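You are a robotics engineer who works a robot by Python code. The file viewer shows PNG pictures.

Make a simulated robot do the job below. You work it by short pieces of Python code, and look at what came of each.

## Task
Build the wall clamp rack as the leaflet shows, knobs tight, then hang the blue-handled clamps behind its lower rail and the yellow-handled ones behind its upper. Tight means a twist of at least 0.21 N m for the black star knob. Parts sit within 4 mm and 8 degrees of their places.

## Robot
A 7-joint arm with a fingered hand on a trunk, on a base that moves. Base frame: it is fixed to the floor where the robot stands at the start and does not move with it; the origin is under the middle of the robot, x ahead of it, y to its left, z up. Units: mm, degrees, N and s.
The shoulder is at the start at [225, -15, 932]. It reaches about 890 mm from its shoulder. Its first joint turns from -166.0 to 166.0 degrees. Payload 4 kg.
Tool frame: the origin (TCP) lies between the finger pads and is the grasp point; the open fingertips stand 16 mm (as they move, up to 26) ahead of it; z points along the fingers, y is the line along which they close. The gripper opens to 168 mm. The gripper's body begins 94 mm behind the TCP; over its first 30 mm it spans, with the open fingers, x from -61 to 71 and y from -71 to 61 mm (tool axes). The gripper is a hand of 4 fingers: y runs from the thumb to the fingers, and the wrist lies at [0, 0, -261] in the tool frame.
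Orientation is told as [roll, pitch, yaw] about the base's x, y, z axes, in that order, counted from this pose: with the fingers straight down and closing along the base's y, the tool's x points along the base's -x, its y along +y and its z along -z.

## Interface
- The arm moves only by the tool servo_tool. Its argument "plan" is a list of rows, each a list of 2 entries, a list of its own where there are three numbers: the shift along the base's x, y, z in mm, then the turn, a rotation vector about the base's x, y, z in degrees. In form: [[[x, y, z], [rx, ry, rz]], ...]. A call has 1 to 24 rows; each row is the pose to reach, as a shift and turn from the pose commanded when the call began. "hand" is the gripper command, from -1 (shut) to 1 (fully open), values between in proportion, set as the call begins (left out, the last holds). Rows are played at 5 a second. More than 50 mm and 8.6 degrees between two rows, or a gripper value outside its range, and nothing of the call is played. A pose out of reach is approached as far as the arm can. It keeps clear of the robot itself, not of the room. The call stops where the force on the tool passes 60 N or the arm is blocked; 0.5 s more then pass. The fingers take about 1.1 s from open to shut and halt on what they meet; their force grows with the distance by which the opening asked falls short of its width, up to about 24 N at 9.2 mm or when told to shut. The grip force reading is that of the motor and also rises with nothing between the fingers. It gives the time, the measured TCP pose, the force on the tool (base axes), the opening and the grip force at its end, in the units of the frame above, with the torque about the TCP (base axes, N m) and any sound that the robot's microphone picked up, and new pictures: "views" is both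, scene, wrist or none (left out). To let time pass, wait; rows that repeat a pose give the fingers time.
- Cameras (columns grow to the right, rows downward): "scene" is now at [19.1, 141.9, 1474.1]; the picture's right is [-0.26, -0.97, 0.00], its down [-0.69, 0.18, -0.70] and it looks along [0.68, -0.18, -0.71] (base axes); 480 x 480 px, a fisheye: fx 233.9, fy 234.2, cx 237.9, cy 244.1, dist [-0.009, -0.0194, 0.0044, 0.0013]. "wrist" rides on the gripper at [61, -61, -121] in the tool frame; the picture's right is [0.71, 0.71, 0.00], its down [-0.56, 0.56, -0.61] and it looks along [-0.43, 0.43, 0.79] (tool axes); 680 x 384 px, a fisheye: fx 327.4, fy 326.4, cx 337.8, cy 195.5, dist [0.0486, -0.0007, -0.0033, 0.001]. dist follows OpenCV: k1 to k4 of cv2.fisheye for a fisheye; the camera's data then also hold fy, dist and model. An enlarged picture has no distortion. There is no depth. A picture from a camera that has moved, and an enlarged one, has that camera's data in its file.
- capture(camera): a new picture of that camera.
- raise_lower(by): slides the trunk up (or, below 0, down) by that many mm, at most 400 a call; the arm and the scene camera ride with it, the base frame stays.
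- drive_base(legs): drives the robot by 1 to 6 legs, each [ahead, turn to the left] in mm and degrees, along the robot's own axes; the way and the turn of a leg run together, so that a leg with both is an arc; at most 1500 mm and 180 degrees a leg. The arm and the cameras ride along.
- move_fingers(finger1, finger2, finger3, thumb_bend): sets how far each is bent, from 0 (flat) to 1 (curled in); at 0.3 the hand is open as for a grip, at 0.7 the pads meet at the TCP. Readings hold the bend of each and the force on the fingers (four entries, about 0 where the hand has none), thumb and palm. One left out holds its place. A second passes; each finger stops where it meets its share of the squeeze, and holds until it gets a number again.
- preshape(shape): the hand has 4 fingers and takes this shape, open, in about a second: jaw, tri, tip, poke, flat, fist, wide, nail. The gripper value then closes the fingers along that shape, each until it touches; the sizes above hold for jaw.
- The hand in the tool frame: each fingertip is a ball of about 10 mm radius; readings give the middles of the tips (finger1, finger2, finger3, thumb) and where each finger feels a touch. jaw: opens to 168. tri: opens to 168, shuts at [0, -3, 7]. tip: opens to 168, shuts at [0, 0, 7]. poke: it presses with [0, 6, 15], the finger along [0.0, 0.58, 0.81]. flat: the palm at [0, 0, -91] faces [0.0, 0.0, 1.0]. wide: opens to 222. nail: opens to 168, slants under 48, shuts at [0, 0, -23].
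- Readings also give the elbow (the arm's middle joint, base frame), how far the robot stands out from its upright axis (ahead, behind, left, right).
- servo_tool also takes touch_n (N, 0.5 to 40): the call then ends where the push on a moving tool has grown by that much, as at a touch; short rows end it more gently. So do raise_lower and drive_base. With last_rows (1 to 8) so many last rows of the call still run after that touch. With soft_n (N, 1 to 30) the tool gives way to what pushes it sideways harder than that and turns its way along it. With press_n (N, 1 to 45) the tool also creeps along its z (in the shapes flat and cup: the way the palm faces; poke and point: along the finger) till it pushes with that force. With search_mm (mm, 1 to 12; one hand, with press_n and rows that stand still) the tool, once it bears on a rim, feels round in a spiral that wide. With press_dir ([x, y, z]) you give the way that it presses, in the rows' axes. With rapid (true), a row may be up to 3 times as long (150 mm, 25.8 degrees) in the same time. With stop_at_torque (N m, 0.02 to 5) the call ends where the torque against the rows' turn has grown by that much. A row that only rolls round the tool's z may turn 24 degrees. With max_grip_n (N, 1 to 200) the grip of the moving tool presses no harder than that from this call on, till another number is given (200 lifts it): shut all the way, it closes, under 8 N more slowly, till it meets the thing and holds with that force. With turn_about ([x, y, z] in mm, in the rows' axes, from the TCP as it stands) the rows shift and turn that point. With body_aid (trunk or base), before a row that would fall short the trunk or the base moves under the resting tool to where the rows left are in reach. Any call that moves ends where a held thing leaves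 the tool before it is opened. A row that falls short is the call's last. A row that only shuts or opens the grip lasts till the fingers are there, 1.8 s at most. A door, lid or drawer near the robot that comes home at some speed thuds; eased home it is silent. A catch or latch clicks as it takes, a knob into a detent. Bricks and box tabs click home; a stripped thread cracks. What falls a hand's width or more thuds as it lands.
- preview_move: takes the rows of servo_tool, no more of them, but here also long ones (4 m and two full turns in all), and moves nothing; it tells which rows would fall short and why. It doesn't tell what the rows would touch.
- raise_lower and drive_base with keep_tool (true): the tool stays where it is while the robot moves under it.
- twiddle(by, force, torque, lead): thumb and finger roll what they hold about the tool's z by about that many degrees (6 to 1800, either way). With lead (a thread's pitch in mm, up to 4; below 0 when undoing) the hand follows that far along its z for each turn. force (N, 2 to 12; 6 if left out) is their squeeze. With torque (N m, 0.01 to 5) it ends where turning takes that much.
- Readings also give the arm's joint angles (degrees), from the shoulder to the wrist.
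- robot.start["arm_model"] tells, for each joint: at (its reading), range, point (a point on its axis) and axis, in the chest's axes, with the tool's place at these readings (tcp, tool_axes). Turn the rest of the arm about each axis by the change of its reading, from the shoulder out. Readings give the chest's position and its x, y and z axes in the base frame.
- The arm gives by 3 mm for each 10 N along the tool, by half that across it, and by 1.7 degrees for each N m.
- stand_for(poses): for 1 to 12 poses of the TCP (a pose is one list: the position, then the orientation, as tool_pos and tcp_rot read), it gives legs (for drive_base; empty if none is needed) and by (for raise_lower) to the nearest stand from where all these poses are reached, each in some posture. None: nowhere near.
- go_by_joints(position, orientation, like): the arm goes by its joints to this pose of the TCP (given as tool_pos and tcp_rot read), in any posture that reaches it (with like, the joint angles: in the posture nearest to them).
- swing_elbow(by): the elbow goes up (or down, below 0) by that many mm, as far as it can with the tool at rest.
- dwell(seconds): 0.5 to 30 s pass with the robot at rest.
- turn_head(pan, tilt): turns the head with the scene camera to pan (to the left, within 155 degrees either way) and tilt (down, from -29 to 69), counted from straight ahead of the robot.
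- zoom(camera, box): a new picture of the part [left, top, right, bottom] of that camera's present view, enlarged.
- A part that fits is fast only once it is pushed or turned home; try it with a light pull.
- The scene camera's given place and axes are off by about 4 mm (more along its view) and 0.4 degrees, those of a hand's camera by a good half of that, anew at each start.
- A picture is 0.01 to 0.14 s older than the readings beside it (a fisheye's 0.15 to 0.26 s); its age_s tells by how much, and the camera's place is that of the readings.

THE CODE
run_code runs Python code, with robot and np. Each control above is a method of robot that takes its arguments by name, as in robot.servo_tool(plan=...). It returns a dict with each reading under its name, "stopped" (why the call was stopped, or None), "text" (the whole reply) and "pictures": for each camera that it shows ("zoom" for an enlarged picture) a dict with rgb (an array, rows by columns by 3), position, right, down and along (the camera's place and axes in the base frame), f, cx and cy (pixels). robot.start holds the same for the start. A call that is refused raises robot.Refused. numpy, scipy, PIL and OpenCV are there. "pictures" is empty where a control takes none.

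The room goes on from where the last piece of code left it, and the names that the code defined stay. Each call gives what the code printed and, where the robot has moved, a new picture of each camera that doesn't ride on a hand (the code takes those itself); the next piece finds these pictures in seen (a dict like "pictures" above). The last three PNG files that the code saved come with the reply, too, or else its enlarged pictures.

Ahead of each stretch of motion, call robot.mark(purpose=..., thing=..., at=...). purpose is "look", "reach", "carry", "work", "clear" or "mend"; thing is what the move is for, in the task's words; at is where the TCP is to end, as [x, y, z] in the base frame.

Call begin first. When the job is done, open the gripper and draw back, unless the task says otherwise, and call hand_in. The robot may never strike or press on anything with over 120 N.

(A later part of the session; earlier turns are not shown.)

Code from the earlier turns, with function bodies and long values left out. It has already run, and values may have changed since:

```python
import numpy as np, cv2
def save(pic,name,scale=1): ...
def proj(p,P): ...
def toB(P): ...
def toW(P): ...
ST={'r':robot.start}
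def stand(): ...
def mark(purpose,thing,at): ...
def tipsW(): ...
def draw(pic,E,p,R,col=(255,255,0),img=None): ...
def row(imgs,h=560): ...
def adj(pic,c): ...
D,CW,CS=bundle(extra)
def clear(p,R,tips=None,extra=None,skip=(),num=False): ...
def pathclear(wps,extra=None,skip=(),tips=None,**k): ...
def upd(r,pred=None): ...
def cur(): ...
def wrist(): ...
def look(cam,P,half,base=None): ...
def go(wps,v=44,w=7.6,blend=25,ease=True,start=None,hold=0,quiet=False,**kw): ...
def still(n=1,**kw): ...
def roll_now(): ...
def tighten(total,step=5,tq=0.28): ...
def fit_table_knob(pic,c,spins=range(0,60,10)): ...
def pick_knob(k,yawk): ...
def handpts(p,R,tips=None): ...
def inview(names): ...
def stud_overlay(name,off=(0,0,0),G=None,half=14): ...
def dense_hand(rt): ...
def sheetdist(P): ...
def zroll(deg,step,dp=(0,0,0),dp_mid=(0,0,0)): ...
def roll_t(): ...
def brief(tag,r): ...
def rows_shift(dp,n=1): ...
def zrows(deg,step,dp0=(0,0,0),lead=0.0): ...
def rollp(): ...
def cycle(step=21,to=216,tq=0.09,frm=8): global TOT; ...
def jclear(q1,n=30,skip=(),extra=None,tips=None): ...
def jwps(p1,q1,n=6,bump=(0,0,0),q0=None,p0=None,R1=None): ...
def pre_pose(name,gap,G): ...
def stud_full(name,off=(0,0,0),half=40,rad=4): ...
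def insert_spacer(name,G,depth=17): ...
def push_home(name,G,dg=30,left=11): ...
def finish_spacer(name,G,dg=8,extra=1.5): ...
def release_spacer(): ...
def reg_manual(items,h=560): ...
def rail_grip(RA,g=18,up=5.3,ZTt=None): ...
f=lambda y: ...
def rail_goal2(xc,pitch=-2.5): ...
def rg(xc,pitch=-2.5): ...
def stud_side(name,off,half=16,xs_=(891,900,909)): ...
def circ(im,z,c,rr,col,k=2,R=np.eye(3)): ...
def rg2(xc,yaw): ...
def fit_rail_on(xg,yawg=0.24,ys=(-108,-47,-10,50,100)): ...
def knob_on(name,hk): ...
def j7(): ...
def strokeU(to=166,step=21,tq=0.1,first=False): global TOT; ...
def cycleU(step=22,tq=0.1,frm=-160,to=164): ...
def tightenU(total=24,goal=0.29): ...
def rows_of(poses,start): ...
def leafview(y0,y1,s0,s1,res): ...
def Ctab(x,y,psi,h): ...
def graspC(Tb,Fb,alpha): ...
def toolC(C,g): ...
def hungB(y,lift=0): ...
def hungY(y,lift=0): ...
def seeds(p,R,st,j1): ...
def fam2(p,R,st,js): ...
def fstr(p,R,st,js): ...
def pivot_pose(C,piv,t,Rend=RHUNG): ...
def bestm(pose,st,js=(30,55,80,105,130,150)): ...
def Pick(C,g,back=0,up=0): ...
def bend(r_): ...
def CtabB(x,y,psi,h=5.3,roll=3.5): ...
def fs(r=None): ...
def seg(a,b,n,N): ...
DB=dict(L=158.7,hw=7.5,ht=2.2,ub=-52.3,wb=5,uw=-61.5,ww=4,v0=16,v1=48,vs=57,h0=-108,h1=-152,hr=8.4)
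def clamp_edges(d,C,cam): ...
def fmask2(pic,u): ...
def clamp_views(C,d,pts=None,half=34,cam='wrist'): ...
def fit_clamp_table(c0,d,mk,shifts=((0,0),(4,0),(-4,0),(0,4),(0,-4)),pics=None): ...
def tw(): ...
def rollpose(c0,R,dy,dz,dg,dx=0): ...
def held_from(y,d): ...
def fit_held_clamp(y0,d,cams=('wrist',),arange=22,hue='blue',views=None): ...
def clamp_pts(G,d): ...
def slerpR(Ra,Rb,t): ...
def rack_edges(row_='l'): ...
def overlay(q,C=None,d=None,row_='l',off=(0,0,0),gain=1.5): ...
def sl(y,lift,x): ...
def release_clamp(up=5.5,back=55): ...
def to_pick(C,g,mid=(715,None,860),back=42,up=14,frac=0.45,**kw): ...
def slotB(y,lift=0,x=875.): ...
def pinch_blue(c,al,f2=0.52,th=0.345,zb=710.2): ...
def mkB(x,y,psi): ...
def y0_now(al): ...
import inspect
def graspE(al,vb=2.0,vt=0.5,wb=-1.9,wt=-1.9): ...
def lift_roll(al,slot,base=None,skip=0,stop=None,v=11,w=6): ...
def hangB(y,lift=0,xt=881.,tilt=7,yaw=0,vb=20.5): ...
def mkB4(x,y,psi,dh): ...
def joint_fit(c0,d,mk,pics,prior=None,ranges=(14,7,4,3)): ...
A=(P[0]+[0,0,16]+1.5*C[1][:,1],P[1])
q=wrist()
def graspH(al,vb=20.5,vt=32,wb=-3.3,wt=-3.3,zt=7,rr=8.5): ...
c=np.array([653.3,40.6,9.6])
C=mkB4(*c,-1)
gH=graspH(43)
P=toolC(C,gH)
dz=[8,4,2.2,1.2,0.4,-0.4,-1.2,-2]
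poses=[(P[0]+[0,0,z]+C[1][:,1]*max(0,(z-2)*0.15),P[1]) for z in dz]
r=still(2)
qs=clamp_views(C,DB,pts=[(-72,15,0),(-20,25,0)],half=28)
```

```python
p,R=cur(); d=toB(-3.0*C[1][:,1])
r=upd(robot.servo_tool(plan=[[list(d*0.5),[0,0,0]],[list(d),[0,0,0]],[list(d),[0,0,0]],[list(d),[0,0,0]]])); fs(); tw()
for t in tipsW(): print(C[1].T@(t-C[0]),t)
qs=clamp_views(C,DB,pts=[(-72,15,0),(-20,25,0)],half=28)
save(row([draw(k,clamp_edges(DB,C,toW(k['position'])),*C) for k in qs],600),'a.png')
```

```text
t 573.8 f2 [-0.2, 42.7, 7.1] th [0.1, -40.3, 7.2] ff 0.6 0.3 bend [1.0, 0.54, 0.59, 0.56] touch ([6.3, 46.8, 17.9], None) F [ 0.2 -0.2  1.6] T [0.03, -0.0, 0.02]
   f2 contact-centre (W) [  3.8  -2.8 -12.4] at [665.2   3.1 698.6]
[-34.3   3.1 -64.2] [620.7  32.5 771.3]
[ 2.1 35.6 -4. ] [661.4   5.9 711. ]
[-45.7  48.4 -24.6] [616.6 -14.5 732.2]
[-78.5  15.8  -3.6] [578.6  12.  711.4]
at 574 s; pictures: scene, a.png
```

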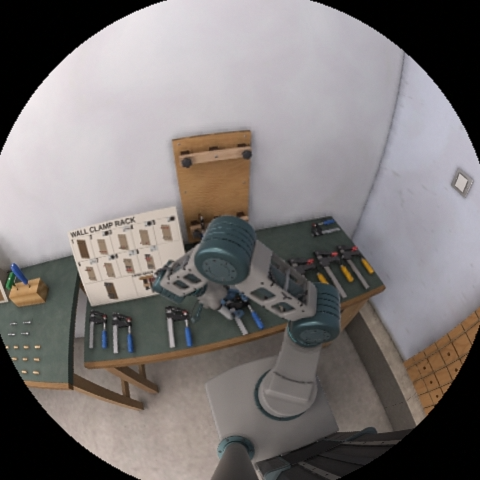

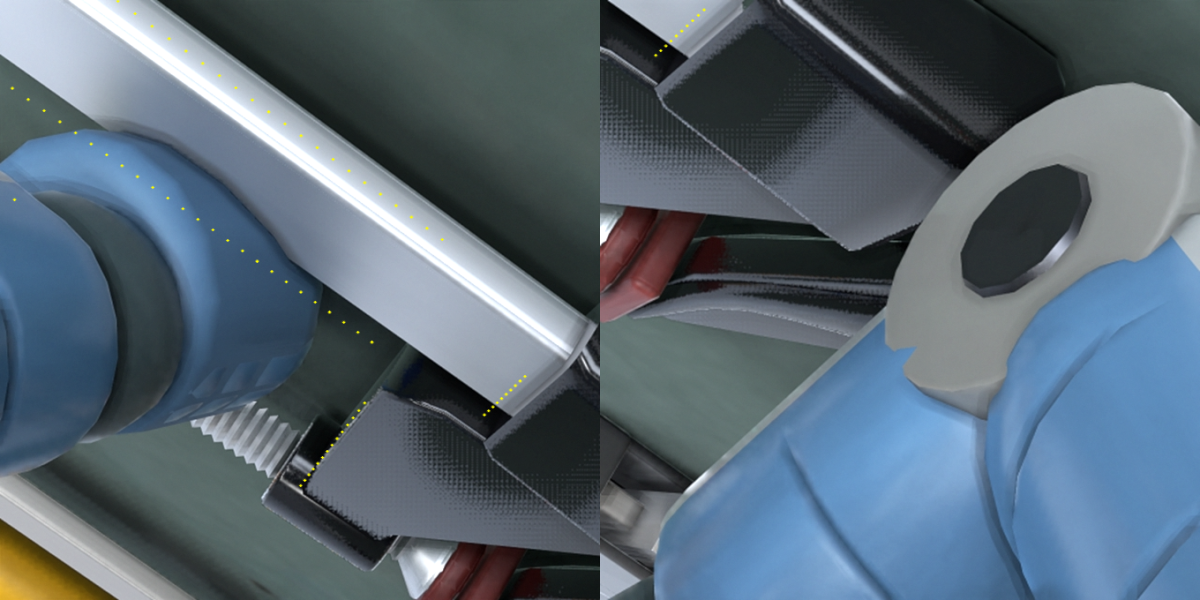

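```python
mark('mend','blue-handled clamp',cur()[0])
r=upd(robot.move_fingers(finger2=0.69,thumb_bend=0.69)); r=still(1); fs(); tw()
p,R=cur(); tc=r['touch']
for i in (1,3):
    print('centre',C[1].T@(p+R@r['fingertips'][i]-C[0]),'contact',None if tc[i] is None else C[1].T@(p+R@tc[i]-C[0]))
qs=clamp_views(C,DB,pts=[(-72,15,0),(-20,25,0)],half=28)
save(row([draw(k,clamp_edges(DB,C,toW(k['position'])),*C) for k in qs],600),'a.png')
```

```text
t 575.8 f2 [0.4, 57.3, 15.2] th [0.3, -5.6, 4.3] ff 10.4 14.4 bend [1.0, 0.47, 0.59, 0.75] touch ([2.5, 50.4, 13.5], [0.9, 0.2, 3.8]) F [-5.2  0.6 12.4] T [0.03, -0.24, 0.04]
   f2 contact-centre (W) [-6.7  3.2 -0.3] at [667.6   3.1 711. ]
   th contact-centre (W) [5.8 0.3 0.1] at [617.9  12.5 718.3]
centre [13.8 43.7 -4.4] contact [ 7.8 39.4 -4.1]
centre [-45.6  21.2 -10.9] contact [-39.8  21.9 -11. ]
at 576 s; pictures: scene, a.png
```

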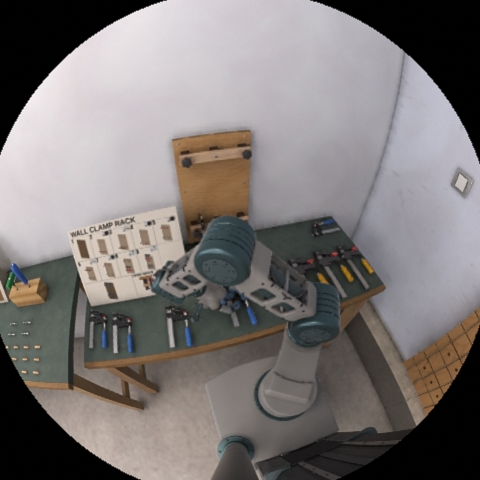

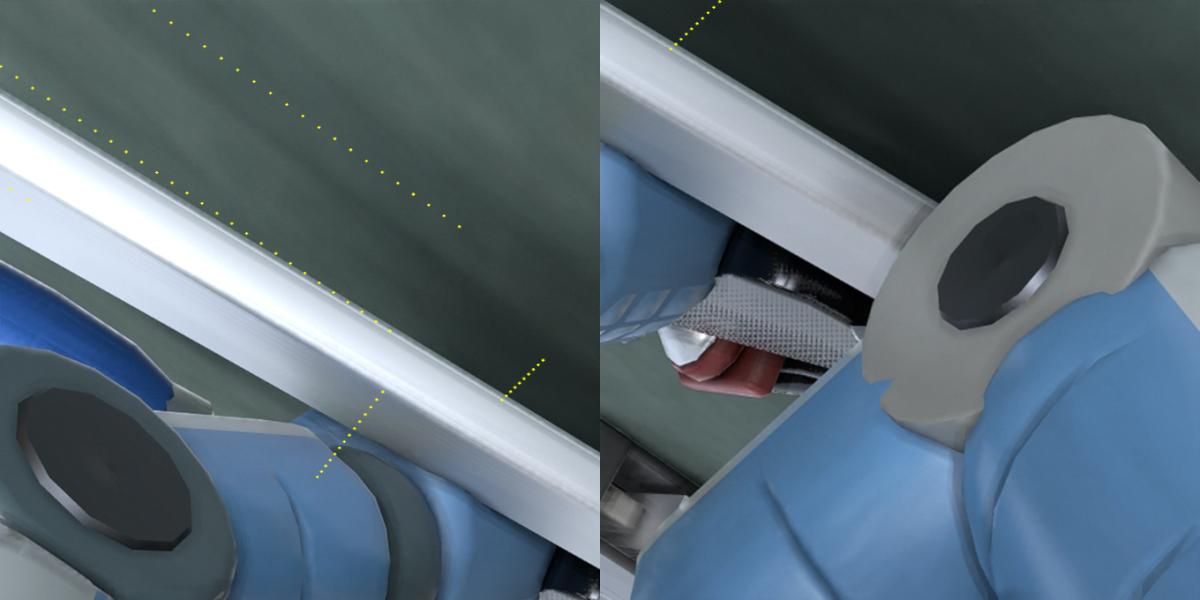

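```python
p,R=cur(); mark('carry','blue-handled clamp',toolC(hangB(46.5),gH)[0])
r=go([(p+[0,0,14],R)],v=7,hold=2,quiet=True); print(r['stopped']); fs(); tw()
q=wrist(); save(q['rgb'],'b.png')
save(row([look('scene',np.array([610,15,720.]),110)['rgb']],680),'a.png')
```

```text
stopped in row 4: the held thing left the tool; the commanded pose is now the measured one
t 577.0 f2 [-0.6, 42.4, 15.8] th [0.2, -12.0, 6.9] ff 1.7 0.0 bend [1.0, 0.52, 0.59, 0.69] touch ([5.2, 40.3, 19.7], None) F [0.6 0.2 1.5] T [-0.03, -0.08, 0.0]
   f2 contact-centre (W) [-1.9  1.7 -6.8] at [657.7   2.  712.1]
at 577 s; pictures: scene, b.png, a.png
```

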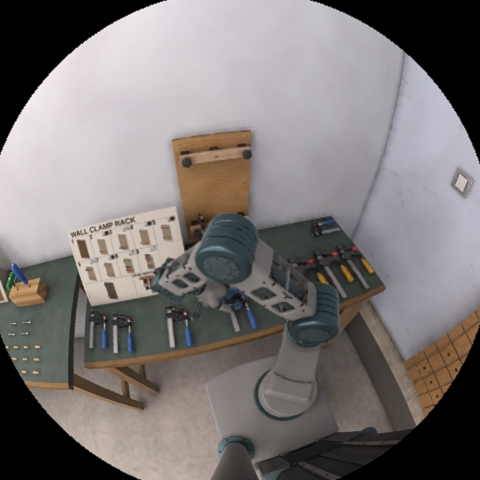

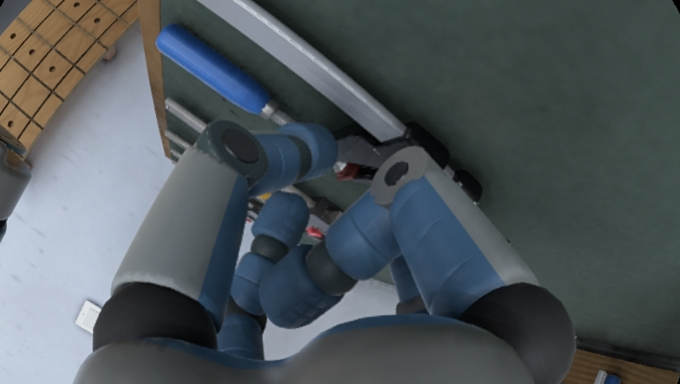

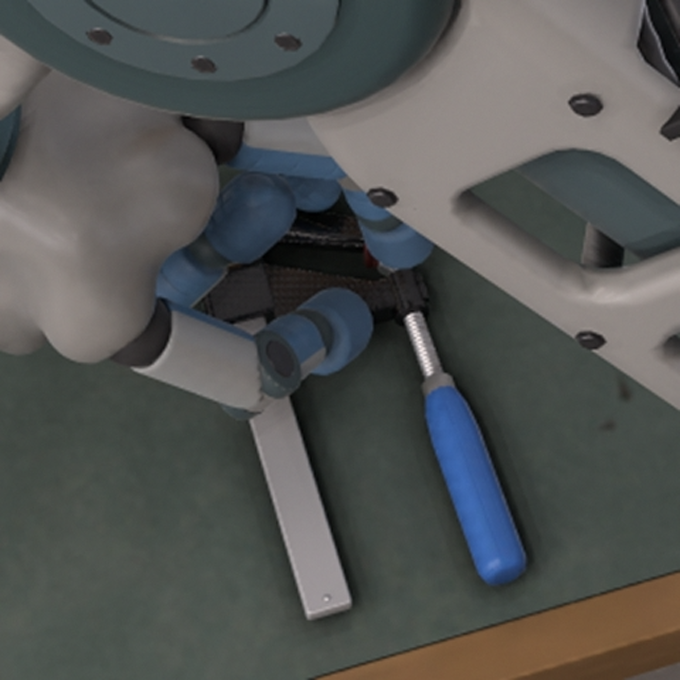

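```python
T=tipsW(); print(T, ST['r']['fingertips'])
def ball(q,P,r_=10,img=None,col=(255,255,0)):
    im=(q['rgb'] if img is None else img).copy(); cam=toW(q['position']); d=(P-cam)/np.linalg.norm(P-cam); a=np.cross(d,[0,0,1.]); a/=np.linalg.norm(a); b=np.cross(d,a)
    t=np.linspace(0,2*np.pi,40)[:,None]; u=proj(q,toB(np.vstack([P+r_*(a*np.cos(t)+b*np.sin(t)),P])))
    for k in u: cv2.circle(im,(int(k[0]),int(k[1])),2,col,-1)
    return im
q1=adj(look('wrist',T[3],32),CW); q2=adj(look('wrist',T[2],32),CW); q3=adj(look('scene',(T[3]+T[1])/2,50),CS)
im3=ball(q3,T[1]); im3=ball(q3,T[2],img=im3); im3=ball(q3,T[3],img=im3)
save(row([ball(q1,T[3]),ball(q2,T[2]),im3],560),'a.png')
```

```text
[[618.7  33.7 784.4]
 [659.6   0.3 718.9]
 [615.1 -13.6 745.6]
 [605.8  11.  724.3]] [[-23.5, -0.3, -53.0], [-0.6, 42.4, 15.8], [-31.7, -0.7, 7.7], [0.2, -12.0, 6.9]]
at 577 s; pictures: a.png
```

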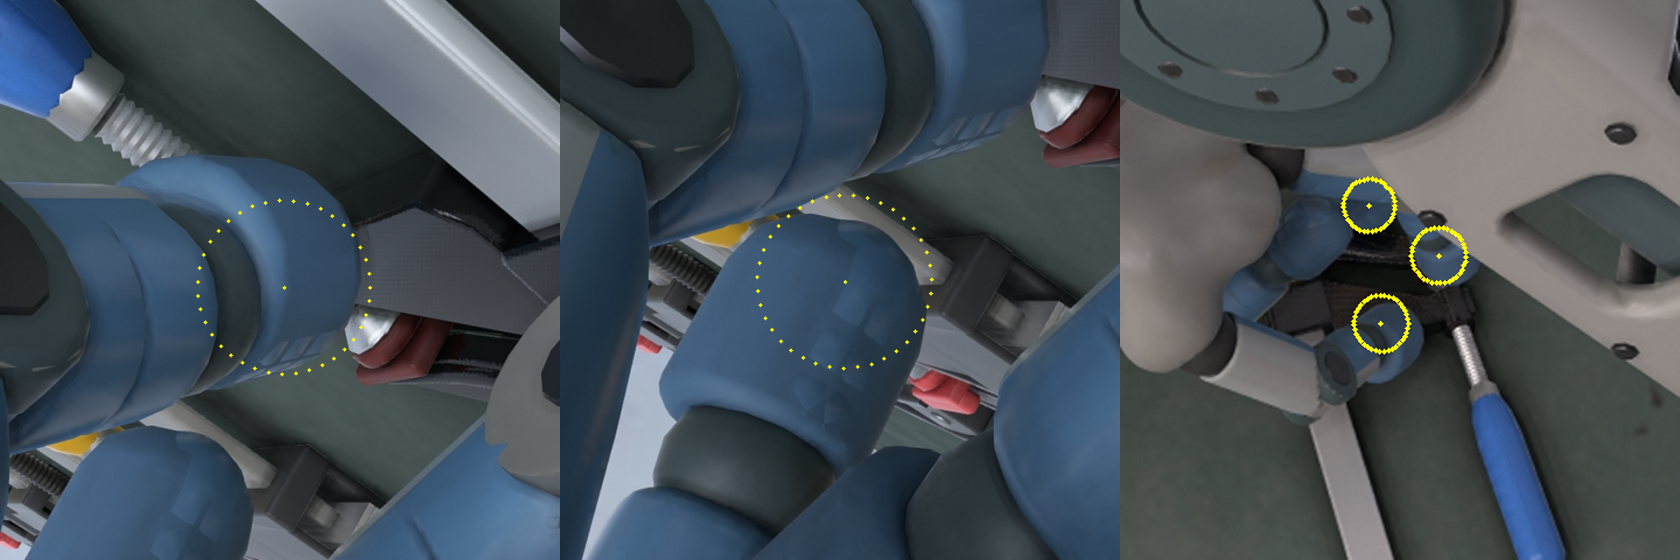

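```python
p,R=cur()
C=mkB(672,38,3)
qs=[adj(look('scene',C[0]+C[1]@np.array(pt),55),CS) for pt in [(-115,25,0)]]
cS,im=fit_clamp_table((672,38,3),DB,lambda *a:mkB4(*a,-1),pics=qs,shifts=((0,0),(5,0),(-5,0),(0,5),(0,-5))); save(im,'a.png')
def gripE(c,al,zt=710.2,zf=710.2,vb=3,vt=2,du=0):
    """tool pose: the tips' middles at heights zt (thumb) and zf (finger 2)"""
    e=np.array([np.cos(np.radians(c[2])),np.sin(np.radians(c[2])),0]); v=np.array([e[1],-e[0],0]); o=np.array([c[0],c[1],0.])+du*e
    Tb=o-166*e+vb*v+[0,0,zt]; Fb=o+7.3*e+vt*v+[0,0,zf]; y=(Fb-Tb)/np.linalg.norm(Fb-Tb)
    a=np.radians(al); z=np.sin(a)*v+[0,0,-np.cos(a)]; z-=y*(z@y); z/=np.linalg.norm(z)
    return (Tb+Fb)/2-7.8*z,np.array([np.cross(y,z),y,z]).T
st=stand(); print(st)
tipsE=np.array([[-23.5,0,-53],[0,87,8],[11,0,-14],[0,-85,7.5]])
for al in (42,46,50,55):
    P=gripE((658,cS[1],cS[2]),al); m,q=bestm(P,st,js=(15,25,35,45,60)); print(al,round(m),None if q is None else q.round(),clear(*P,tips=tipsE))
    g=graspE(al+6)
    print('   hang',[ (y_,round(bestm(toolC(slotB(y_,l),g),st,js=(80,95,110,125,140,155))[0])) for y_ in (46,-68) for l in (0,112)])
```

```text
clamp (array([668.9,  38.6,   0.5]), 0.49413158155169085, 158)
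(np.float64(208.85255520550868), np.float64(-14.03888115662925), -1.0, np.float64(947.8))
42 30 [ 25. -95.  36. 117.  33.  63.  44.] table -1 leaf 103 c1 190
   hang [(46, 27), (46, 29), (-68, 17), (-68, 21)]
46 34 [ 25. -97.  41. 113.  37.  66.  41.] table -1 leaf 100 c1 190
   hang [(46, 26), (46, 34), (-68, 22), (-68, 26)]
50 37 [ 25. -98.  45. 109.  43.  69.  37.] table -1 leaf 98 c1 190
   hang [(46, 30), (46, 36), (-68, 25), (-68, 27)]
55 35 [ 15. -90.  47. 112.  43.  69.  38.] table -1 leaf 94 c1 190
   hang [(46, 33), (46, 35), (-68, 26), (-68, 32)]
at 577 s; pictures: a.png
```

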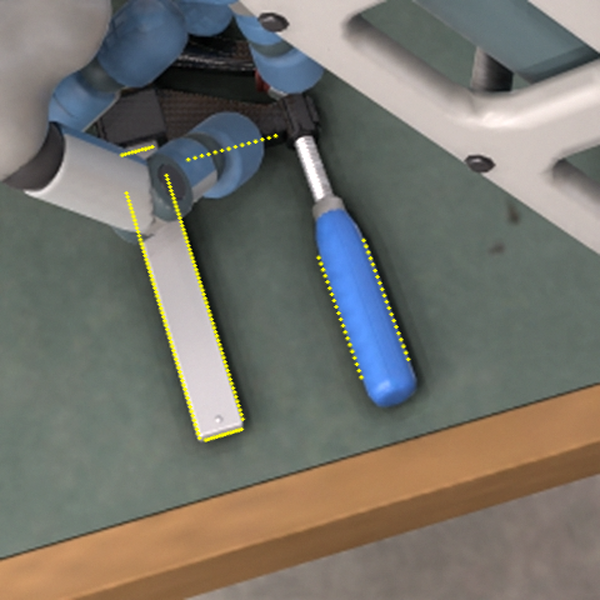

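```python
c=np.array([670.,38.6,0.5]); al=48; P=gripE(c,al)
p,R=cur(); A=(P[0]+[0,0,22]-12*P[1][:,2],P[1])
mark('mend','blue-handled clamp',P[0])
r=go([(p+[0,0,12],R),A],v=20,w=6,blend=6,quiet=True); print(r['stopped'])
r=upd(robot.move_fingers(finger2=0.3,thumb_bend=0.3,finger3=0.83)); r=still(2); fs(); print(r['fingertips'])
cW,im=fit_clamp_table(c,DB,lambda *a:mkB4(*a,-2),shifts=((0,0),(3,0),(0,3),(0,-3))); save(im,'a.png')
T=tipsW()
qT=adj(look('wrist',T[3]-12*cur()[1][:,2],36),CW); qT2=adj(look('scene',T[3],50),CS)
save(row([ball(qT,T[3]),ball(qT2,T[3])],600),'b.png'); poseT=cur(); tipT=np.array(r['fingertips'][3])
```

```text
None
t 580.6 f2 [0.0, 92.6, 6.5] th [-0.4, -93.1, 7.1] ff 0.1 0.1 bend [1.0, 0.3, 0.82, 0.3] touch None F [ 0.1 -0.2  0. ] T [-0.0, -0.01, 0.01]
[[-23.5, -0.3, -53.0], [0.0, 92.6, 6.5], [11.8, -0.5, -13.4], [-0.4, -93.1, 7.1]]
clamp (array([673.2,  37.5,   0.5]), 0.4722767016294581, 168)
at 581 s; pictures: scene, a.png, b.png
```

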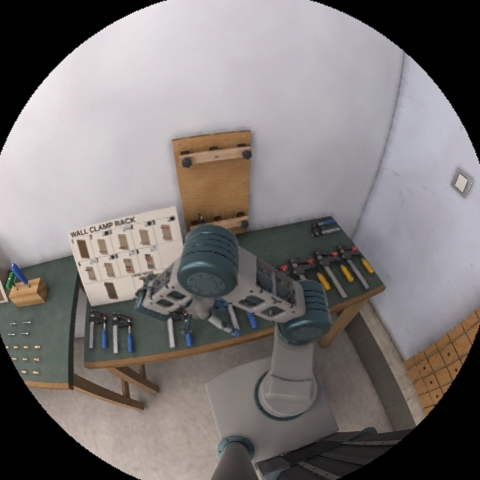

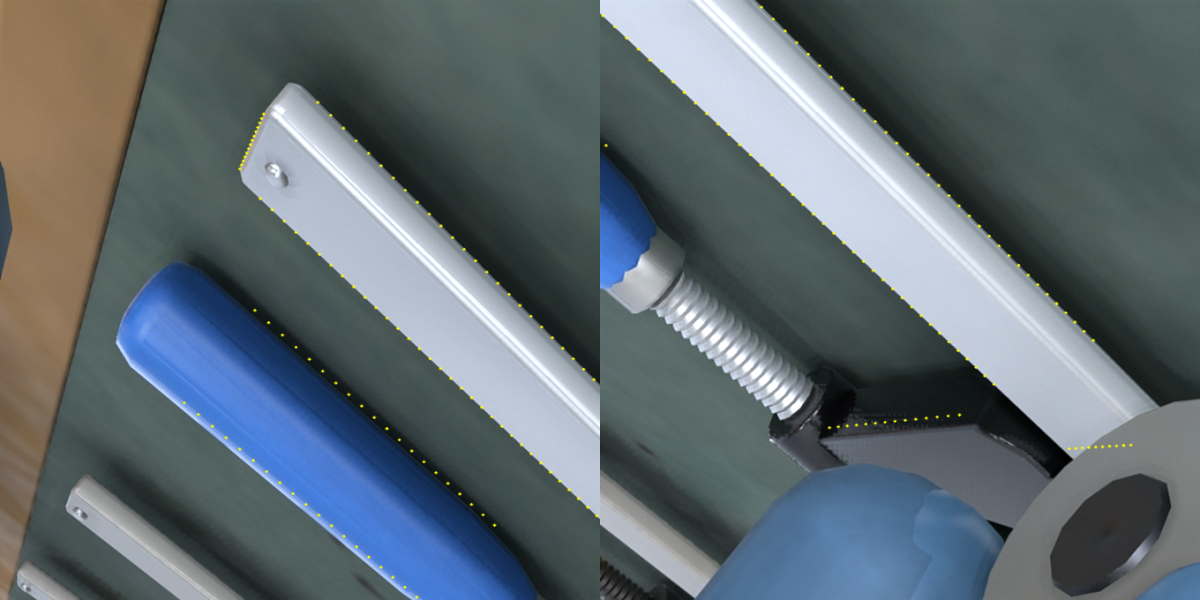

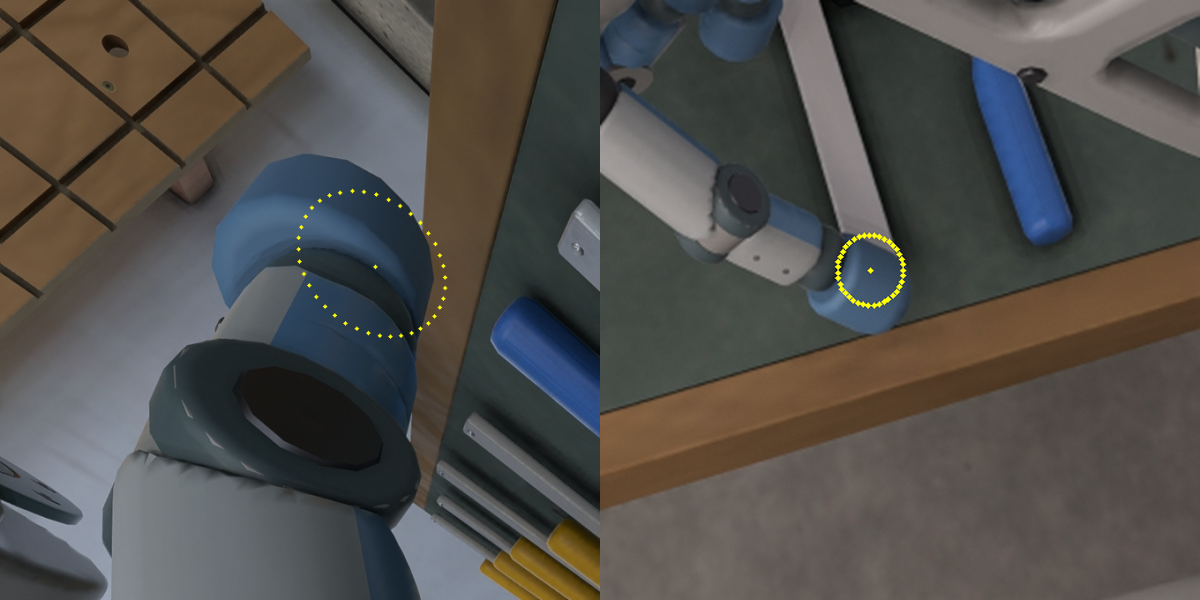

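```python
p,R=cur(); Tt=T[3]
q=adj(look('scene',Tt-15*R[:,2],32),CS); im=q['rgb'].copy()
im=np.clip(im*1.5,0,255).astype('u1')
for sg,col in ((-20,(255,0,0)),(0,(255,255,0)),(20,(0,255,0))):
    d=R@np.array([0,np.sin(np.radians(sg)),np.cos(np.radians(sg))])
    u=proj(q,toB(np.array([Tt-30*d,Tt+12*d]))); cv2.line(im,tuple(u[0].astype(int).tolist()),tuple(u[1].astype(int).tolist()),col,1)
print(R.T@(toW(q['position'])-Tt))
q2=adj(look('wrist',T[2],25),CW)
save(row([im,q2['rgb']],680),'a.png')
```

```text
[-442.5 -275.3 -518.2]
at 581 s; pictures: a.png
```

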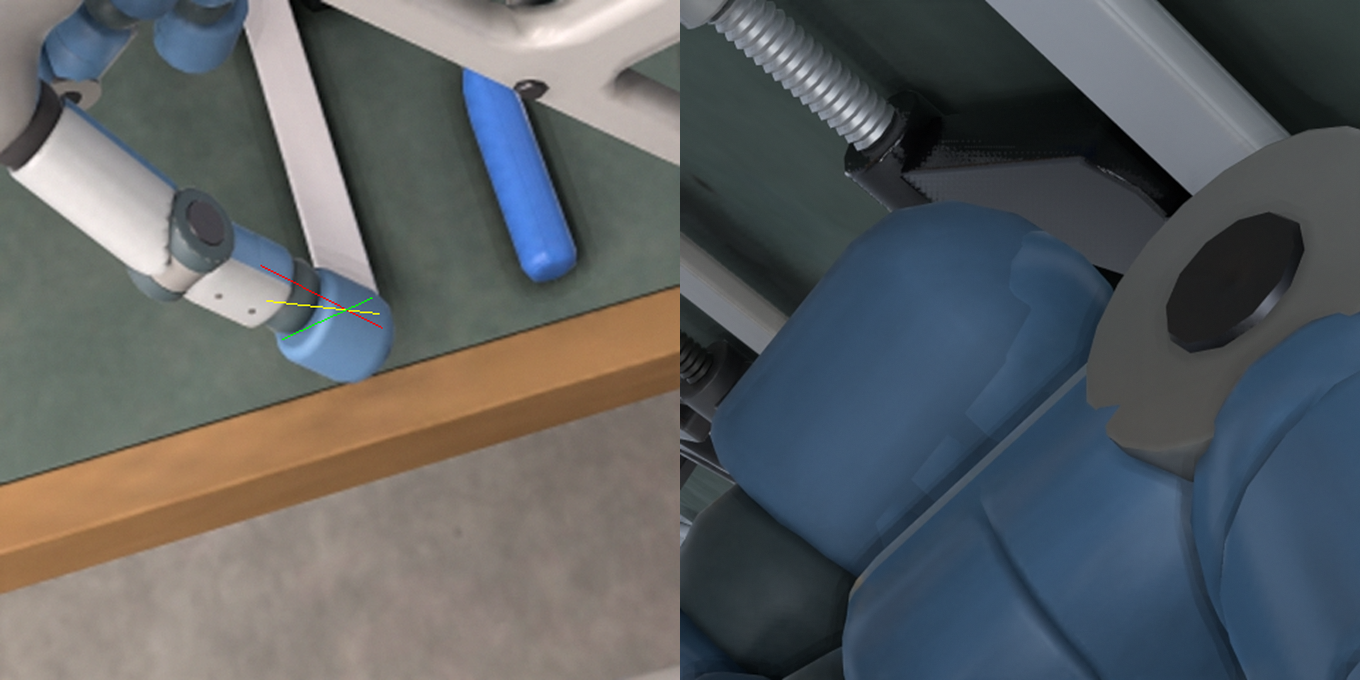

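```python
c=np.array([672.,38.2,0.5]); P=gripE(c,al,zt=710.6,zf=710.4,vb=3,vt=2,du=0.5)
r=go([(P[0]+[0,0,10]-3*P[1][:,2],P[1]),P],v=16,blend=4,quiet=True,hold=1); fs(); tw(); print(cur()[0]-P[0])
r=upd(robot.move_fingers(finger2=0.52,thumb_bend=0.345)); fs(); tw()
print(tipsW())
if r['finger forces'][1]>3 and r['finger forces'][4]>3:
    mark('work','blue-handled clamp',P[0]+[-16,0,0])
    r=go([(P[0]+[-16,0,0.3],P[1])],v=8,quiet=True,hold=1); fs(); tw(); print(tipsW())
T=tipsW()
qa=adj(look('scene',T[3]+[30,-10,0],45),CS); qb=adj(look('wrist',T[3]+[12,0,0],25),CW)
save(row([qa['rgb'],qb['rgb']],600),'a.png')
```

```text
t 581.7 f2 [0.0, 92.6, 6.5] th [-0.4, -93.1, 7.1] ff 0.0 0.0 bend [1.0, 0.3, 0.82, 0.3] touch None F [-0.1 -0.1  0. ] T [-0.03, -0.01, 0.0]
[-0.8  1.1  0.4]
t 583.0 f2 [0.1, 79.4, 10.7] th [0.1, -79.8, 6.8] ff 6.2 9.6 bend [1.0, 0.36, 0.82, 0.36] touch ([0.0, 71.7, 9.2], [3.9, -84.1, 15.4]) F [0.1 0.2 1.5] T [0.0, 0.3, -0.1]
   f2 contact-centre (W) [-7.7  0.9  1.1] at [662.7  36.4 712.2]
   th contact-centre (W) [-4.3 -3.9 -8.5] at [506.9  31.8 706.2]
[[590.6  65.8 771.7]
 [670.4  35.5 711. ]
 [590.1  59.9 719. ]
 [511.2  35.8 714.7]]
t 584.6 f2 [-0.1, 70.7, 12.6] th [-0.2, -87.1, 6.4] ff 2.5 5.4 bend [1.0, 0.4, 0.82, 0.34] touch ([3.3, 73.0, 15.5], [5.0, -90.0, 11.7]) F [-1.   1.   7.4] T [-0.01, 0.27, -0.05]
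   f2 contact-centre (W) [ 2.3  0.1 -4.5] at [651.1  32.8 704.7]
   th contact-centre (W) [-2.9 -0.5 -7.4] at [488.1  34.5 705.3]
[[577.1  65.  770. ]
 [648.8  32.7 709.2]
 [577.2  59.  717.3]
 [490.9  35.  712.7]]
at 585 s; pictures: scene, a.png
```

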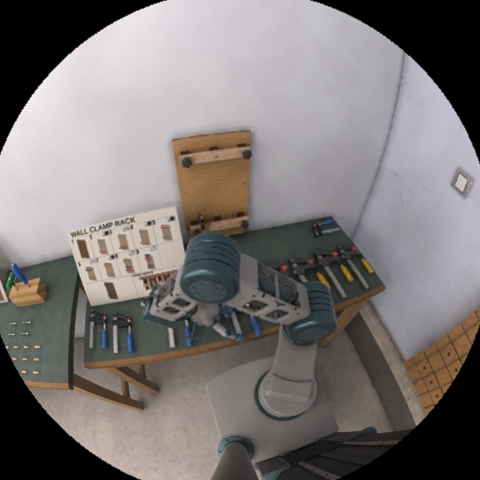

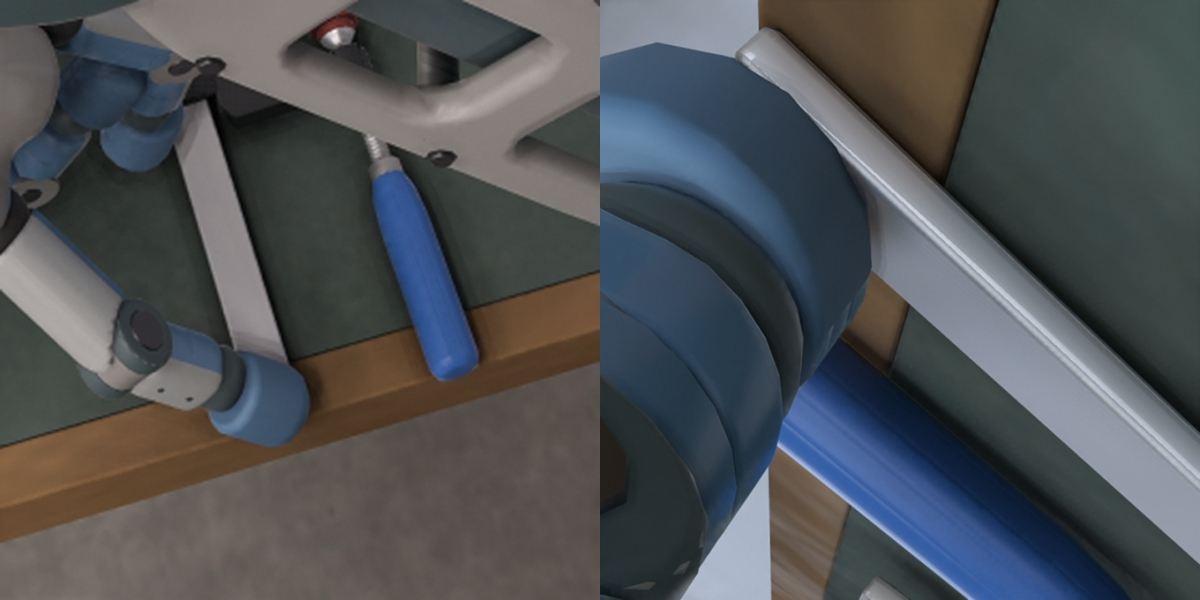

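```python
p,R=cur(); mark('mend','blue-handled clamp',p+[-6,0,0])
r=upd(robot.move_fingers(finger2=0.29)); 
r=go([(p+[-6,0,9],R)],v=12,quiet=True)
r=upd(robot.move_fingers(thumb_bend=0.29)); r=still(2); fs(); print(tipsW())
C=mkB(646,36,0)
qs=[adj(look('scene',C[0]+C[1]@np.array(pt),55),CS) for pt in [(-115,25,0)]]
cS,im=fit_clamp_table((646,36,0),DB,lambda *a:mkB4(*a,-2),pics=qs,shifts=((0,0),(5,0),(-5,0),(0,4),(0,-4)))
cW,im2=fit_clamp_table(cS+[2,0,0],DB,lambda *a:mkB4(*a,-2),shifts=((0,0),(3,0),(0,3),(0,-3))); save(row([im,im2],500) if 0 else np.hstack([im,im2]),'a.png')
```

```text
t 588.5 f2 [0.0, 97.1, 5.7] th [-0.2, -95.5, 6.0] ff 0.1 0.0 bend [1.0, 0.28, 0.82, 0.28] touch None F [0.1 0.  0. ] T [0.03, 0.02, 0.01]
[[576.5  64.2 771.5]
 [674.5  37.5 715.2]
 [576.6  58.3 718.8]
 [481.9  34.5 714.3]]
clamp (array([652.1,  26.3,  -0.9]), 0.509421156693031, 159)
clamp (array([660.1,  26.5,  -0. ]), 1.2404098603637594, 88)
at 589 s; pictures: scene, a.png
```

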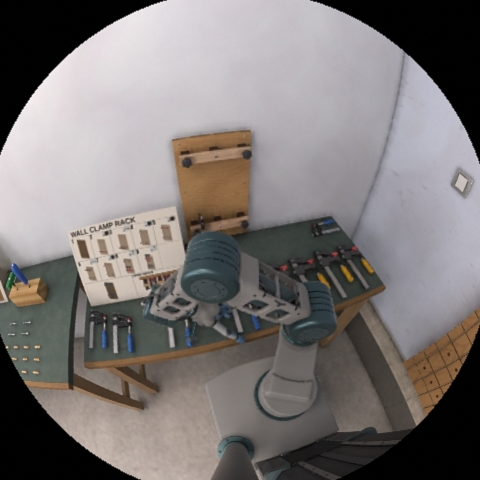

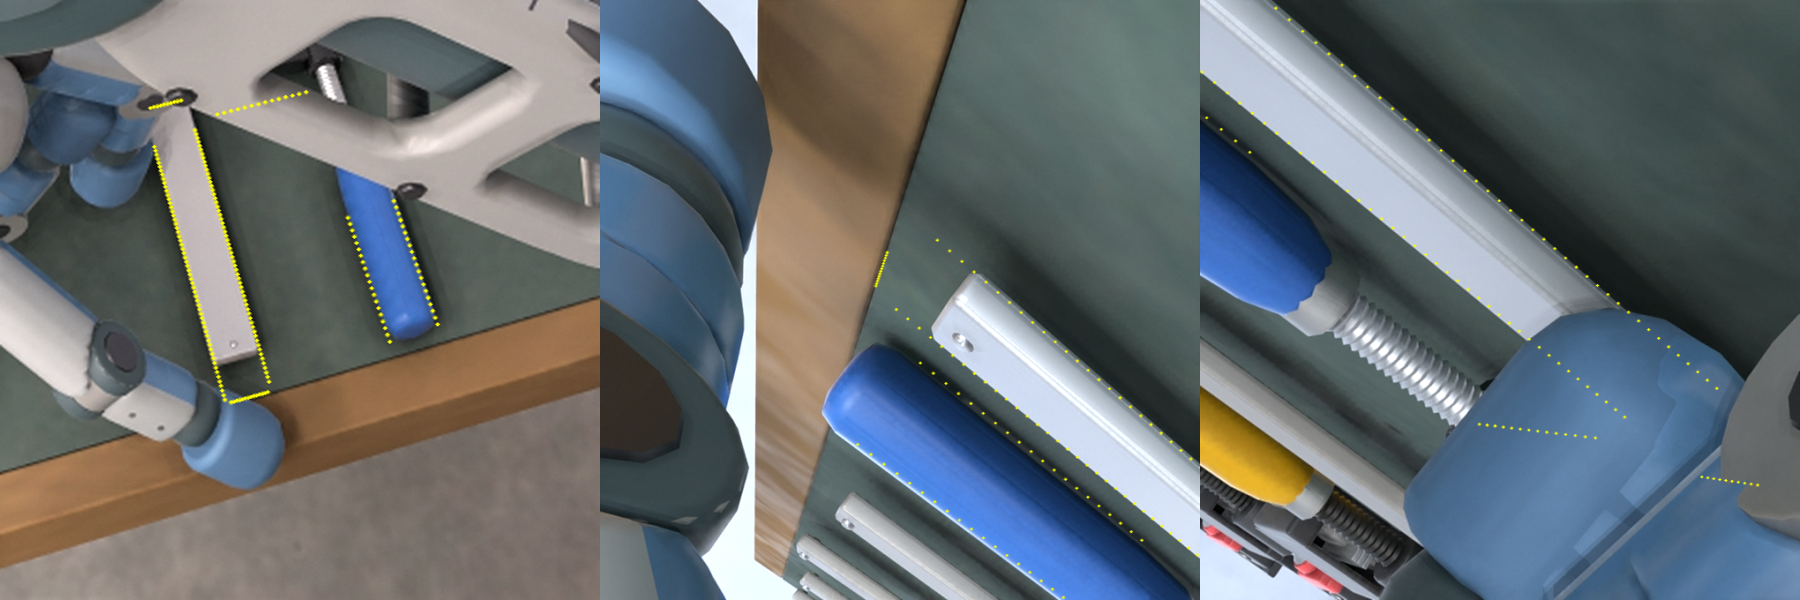

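```python
mk2=lambda *a:mkB4(*a,-2)
C=mk2(669,26.5,-1)
qs=[adj(look('scene',C[0]+C[1]@np.array(pt),55),CS) for pt in [(-115,25,0)]]
cS,im=fit_clamp_table((669,26.5,-1),DB,mk2,pics=qs,shifts=((0,0),(2,0)))
cW,im2=fit_clamp_table(cS+[2,0,0],DB,mk2,shifts=((0,0),(2,0),(0,2),(0,-2))); save(np.hstack([im,im2]),'a.png')
def gripH(c,al,zt=710.6,zf=713.0,vb=20.5,vt=27,gap=3,rt=56,uw=-62.6):
    """head pinch on the bench: the thumb's middle (at r=rt) 'gap' short of the web; the line to finger 2 meets the jaw at v=vt"""
    e=np.array([np.cos(np.radians(c[2])),np.sin(np.radians(c[2])),0]); v=np.array([e[1],-e[0],0]); o=np.array([c[0],c[1],0.])
    Tb=o+(uw-8.5)*e+vb*v+[0,0,zt]; Fb=o+(-2-0.49*(vt-6)+7)*e+(vt+3.4)*v+[0,0,zf]; y=(Fb-Tb)/np.linalg.norm(Fb-Tb)
    a=np.radians(al); z=np.sin(a)*v+[0,0,-np.cos(a)]; z-=y*(z@y); z/=np.linalg.norm(z)
    return Tb-gap*e+rt*y-7*z,np.array([np.cross(y,z),y,z]).T
c=(cS+cW)/2; P=gripH(c,40); print(c,P)
tipsH=np.array([[-23.5,0,-53],[0,20,7],[-32,0,7],[0,-56,7]])
m,q=bestm(P,stand(),js=(15,25,35,45,60)); print(m,q,clear(*P,tips=tipsH))
C=mk2(*c); g=(C[1].T@(P[0]-C[0])+[3,0,0],C[1].T@P[1])
for y_ in (46.5,27,-22,-41,-56):
    H=toolC(hangB(y_),g); print(' hang',y_,H[0],clear(*H,tips=tipsH),[round(bestm(toolC(hangB(y_,l),g),st,js=(80,95,110,125,140,155))[0]) for l in (0,112)])
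```

```text
clamp (array([664.4,  25.6,  -1.2]), 0.5004232096425754, 161)
clamp (array([667.3,  24.3,  -1. ]), 0.5989649001021973, 94)
[665.9  25.   -1.1] (array([647.1,   0.9, 718. ]), array([[ 0.2,  1. , -0.1],
       [ 0.8, -0.2, -0.6],
       [-0.6,  0. , -0.8]]))
40.67044350993397 [ 35.  -90.2  41.9 104.   43.3  63.5  30.2] table -1 leaf 89 c1 150
 hang 46.5 [878.   34.6 880.6] railL 1 c1 5 lM 24 [22, 24]
 hang 27 [878.1  15.1 880.6] railL 1 lM 11 spM 21 [20, 22]
 hang -22 [878.3 -33.9 880.6] railL 0 lM 13 knR 17 [11, 17]
 hang -41 [878.4 -52.9 880.6] railL 0 knR 6 lR 21 [10, 12]
 hang -56 [878.4 -67.9 880.6] knR -4 railL 0 lR 10 [9, 11]
at 589 s; pictures: a.png
```

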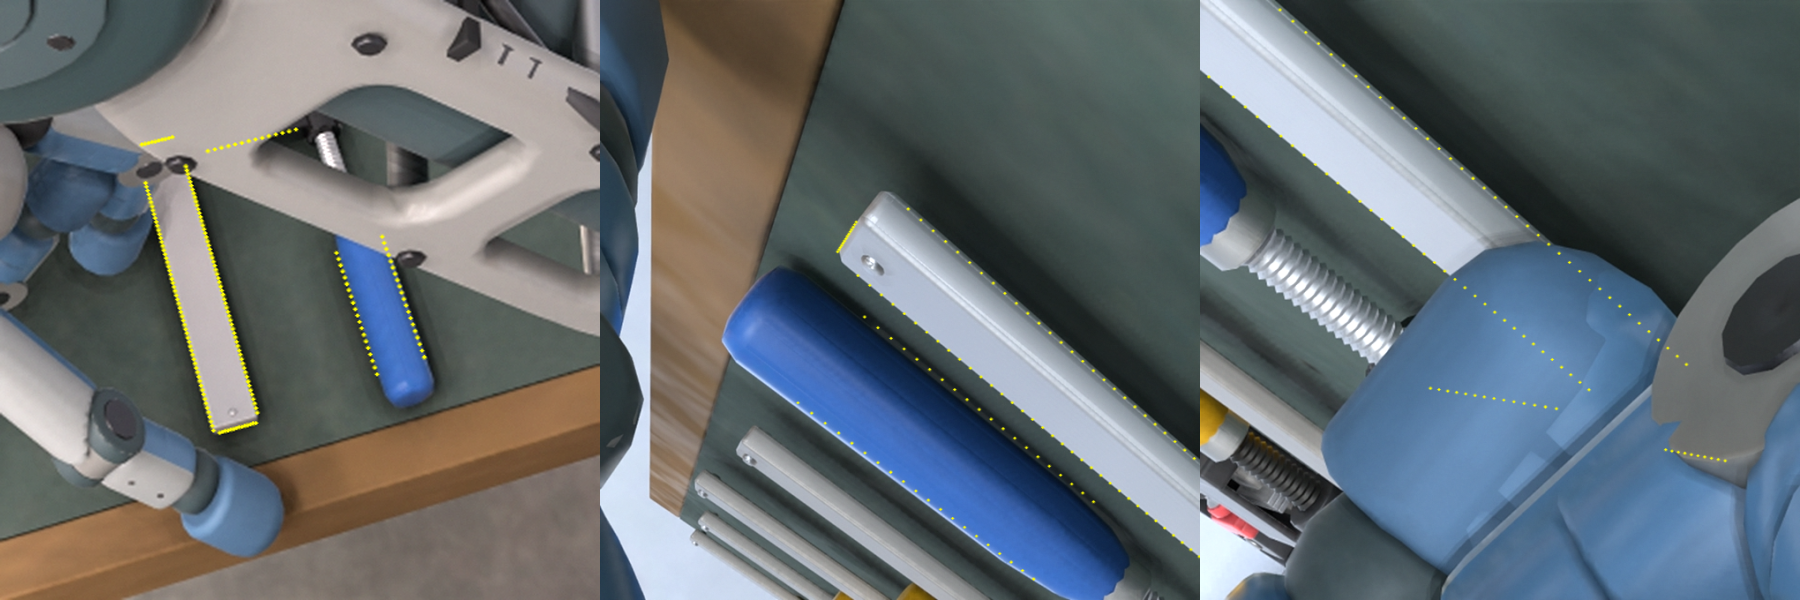

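```python
c=np.array([668.,25.6,-1.1]); C=mk2(*c); al=42
P=gripH(c,al,vb=18.8); A=(P[0]+[0,0,20]+2*C[1][:,1],P[1])
p,R=cur(); mark('mend','blue-handled clamp',P[0])
r=go([(p+[5,-3,20],slerpR(R,P[1],0.3)),A],v=22,w=6,blend=8,quiet=True)
r=upd(robot.move_fingers(finger2=bend(21),thumb_bend=bend(56),finger3=bend(33))); r=still(3); print(r['fingertips'],r['bend'])
def inC(C):
    p,R=cur(); r=ST['r']; tc=r.get('touch') or [None]*4
    for i,n in ((1,'f2'),(3,'th')):
        m=p+R@r['fingertips'][i]; print('  ',n,'middle',(C[1].T@(m-C[0])).round(1),'z %.1f'%m[2],'contact off',None if tc[i] is None else (C[1].T@R@(np.array(tc[i])-r['fingertips'][i])).round(1))
inC(C)
qs=clamp_views(C,DB,pts=[(-72,15,0),(-110,10,0)],half=30)
save(row([draw(k,clamp_edges(DB,C,toW(k['position'])),*C) for k in qs],600),'a.png')
```

```text
[[-23.5, -0.3, -53.0], [-0.5, 23.3, 7.6], [-32.4, -0.7, 7.9], [0.0, -55.4, 6.8]] [1.0, 0.63, 0.59, 0.48]
   f2 middle [  2.7  34.7 -28.5] z 734.5 contact off None
   th middle [-74.6  20.3 -25.6] z 732.3 contact off None
at 592 s; pictures: scene, a.png
```

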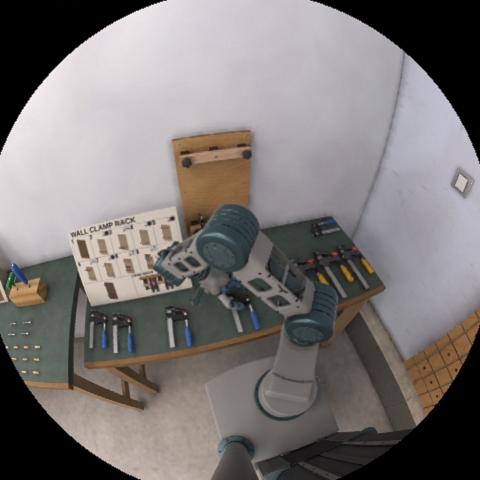

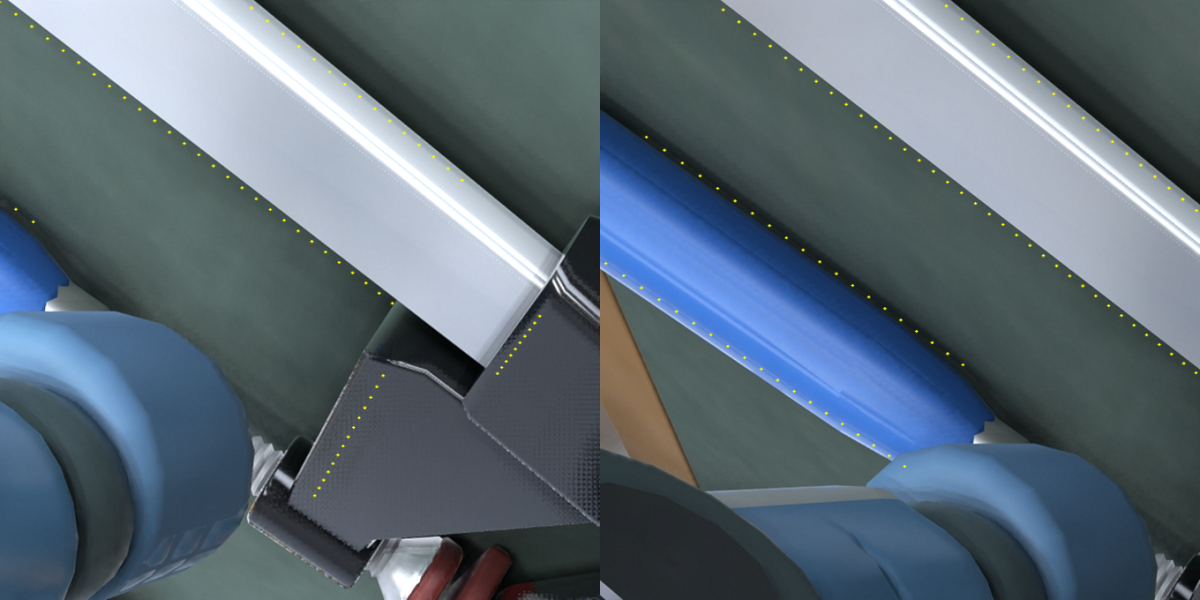

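```python
c=np.array([665.8,25.9,-1.1]); C=mk2(*c); P=gripH(c,al,vb=18.8)
def touch_down(P,C,over=2.0):
    r=go([(P[0]+[0,0,8]+1.5*C[1][:,1],P[1]),(P[0]+[0,0,over],P[1])],v=14,blend=2,quiet=True)
    r=upd(robot.servo_tool(plan=[[[0,0,-0.8*i],[0,0,0]] for i in range(1,8)],touch_n=1.8)); print(r['stopped'] and r['stopped'][:40]); r=still(1); fs(); inC(C); return r
r=touch_down(P,C)
qs=clamp_views(C,DB,pts=[(-72,15,0)],half=30)
save(row([draw(k,clamp_edges(DB,C,toW(k['position'])),*C) for k in qs],600),'a.png')
```

```text
stopped in row 3: the force on the tool 
t 595.1 f2 [-0.1, 21.9, 7.1] th [0.4, -56.6, 4.7] ff 0.1 0.0 bend [1.0, 0.64, 0.59, 0.45] touch None F [0.8 0.4 1.7] T [-0.02, -0.02, -0.02]
   f2 middle [ 3.6 33.  -8.3] z 714.3 contact off None
   th middle [-73.4  17.5  -5.9] z 712.6 contact off None
at 595 s; pictures: scene, a.png
```

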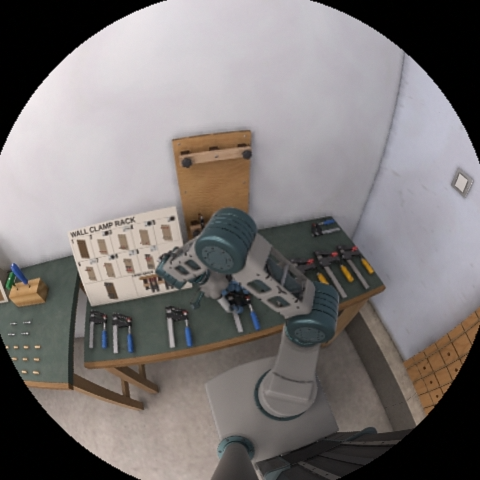

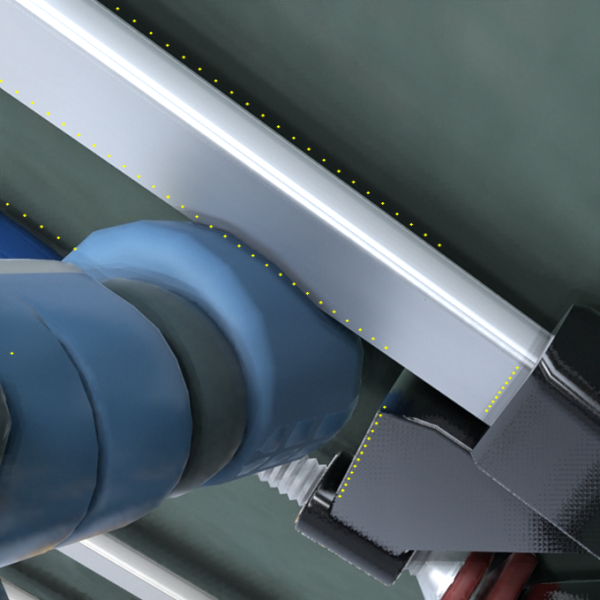

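```python
d=toB(2.5*C[1][:,1])
r=upd(robot.servo_tool(plan=[[list(d*0.5),[0,0,0]],[list(d),[0,0,0]],[list(d),[0,0,0]],[list(d),[0,0,0]]])); fs(); inC(C); print(r['finger forces'])
qs=clamp_views(C,DB,pts=[(-72,15,0)],half=30)
save(row([draw(k,clamp_edges(DB,C,toW(k['position'])),*C) for k in qs],600),'a.png')
```

```text
t 596.4 f2 [-0.1, 21.9, 7.1] th [0.4, -56.2, 6.7] ff 0.0 0.7 bend [1.0, 0.64, 0.59, 0.47] touch (None, [5.9, -59.7, 15.9]) F [0.3 0.5 2.4] T [-0.02, 0.05, 0.02]
   f2 middle [ 2.4 36.  -8.4] z 714.4 contact off None
   th middle [-74.3  22.   -4.6] z 711.4 contact off [-3.3  1.3 10.7]
[0.0, 0.0, 0.1, 0.1, 0.7, 0.1]
at 596 s; pictures: scene, a.png
```

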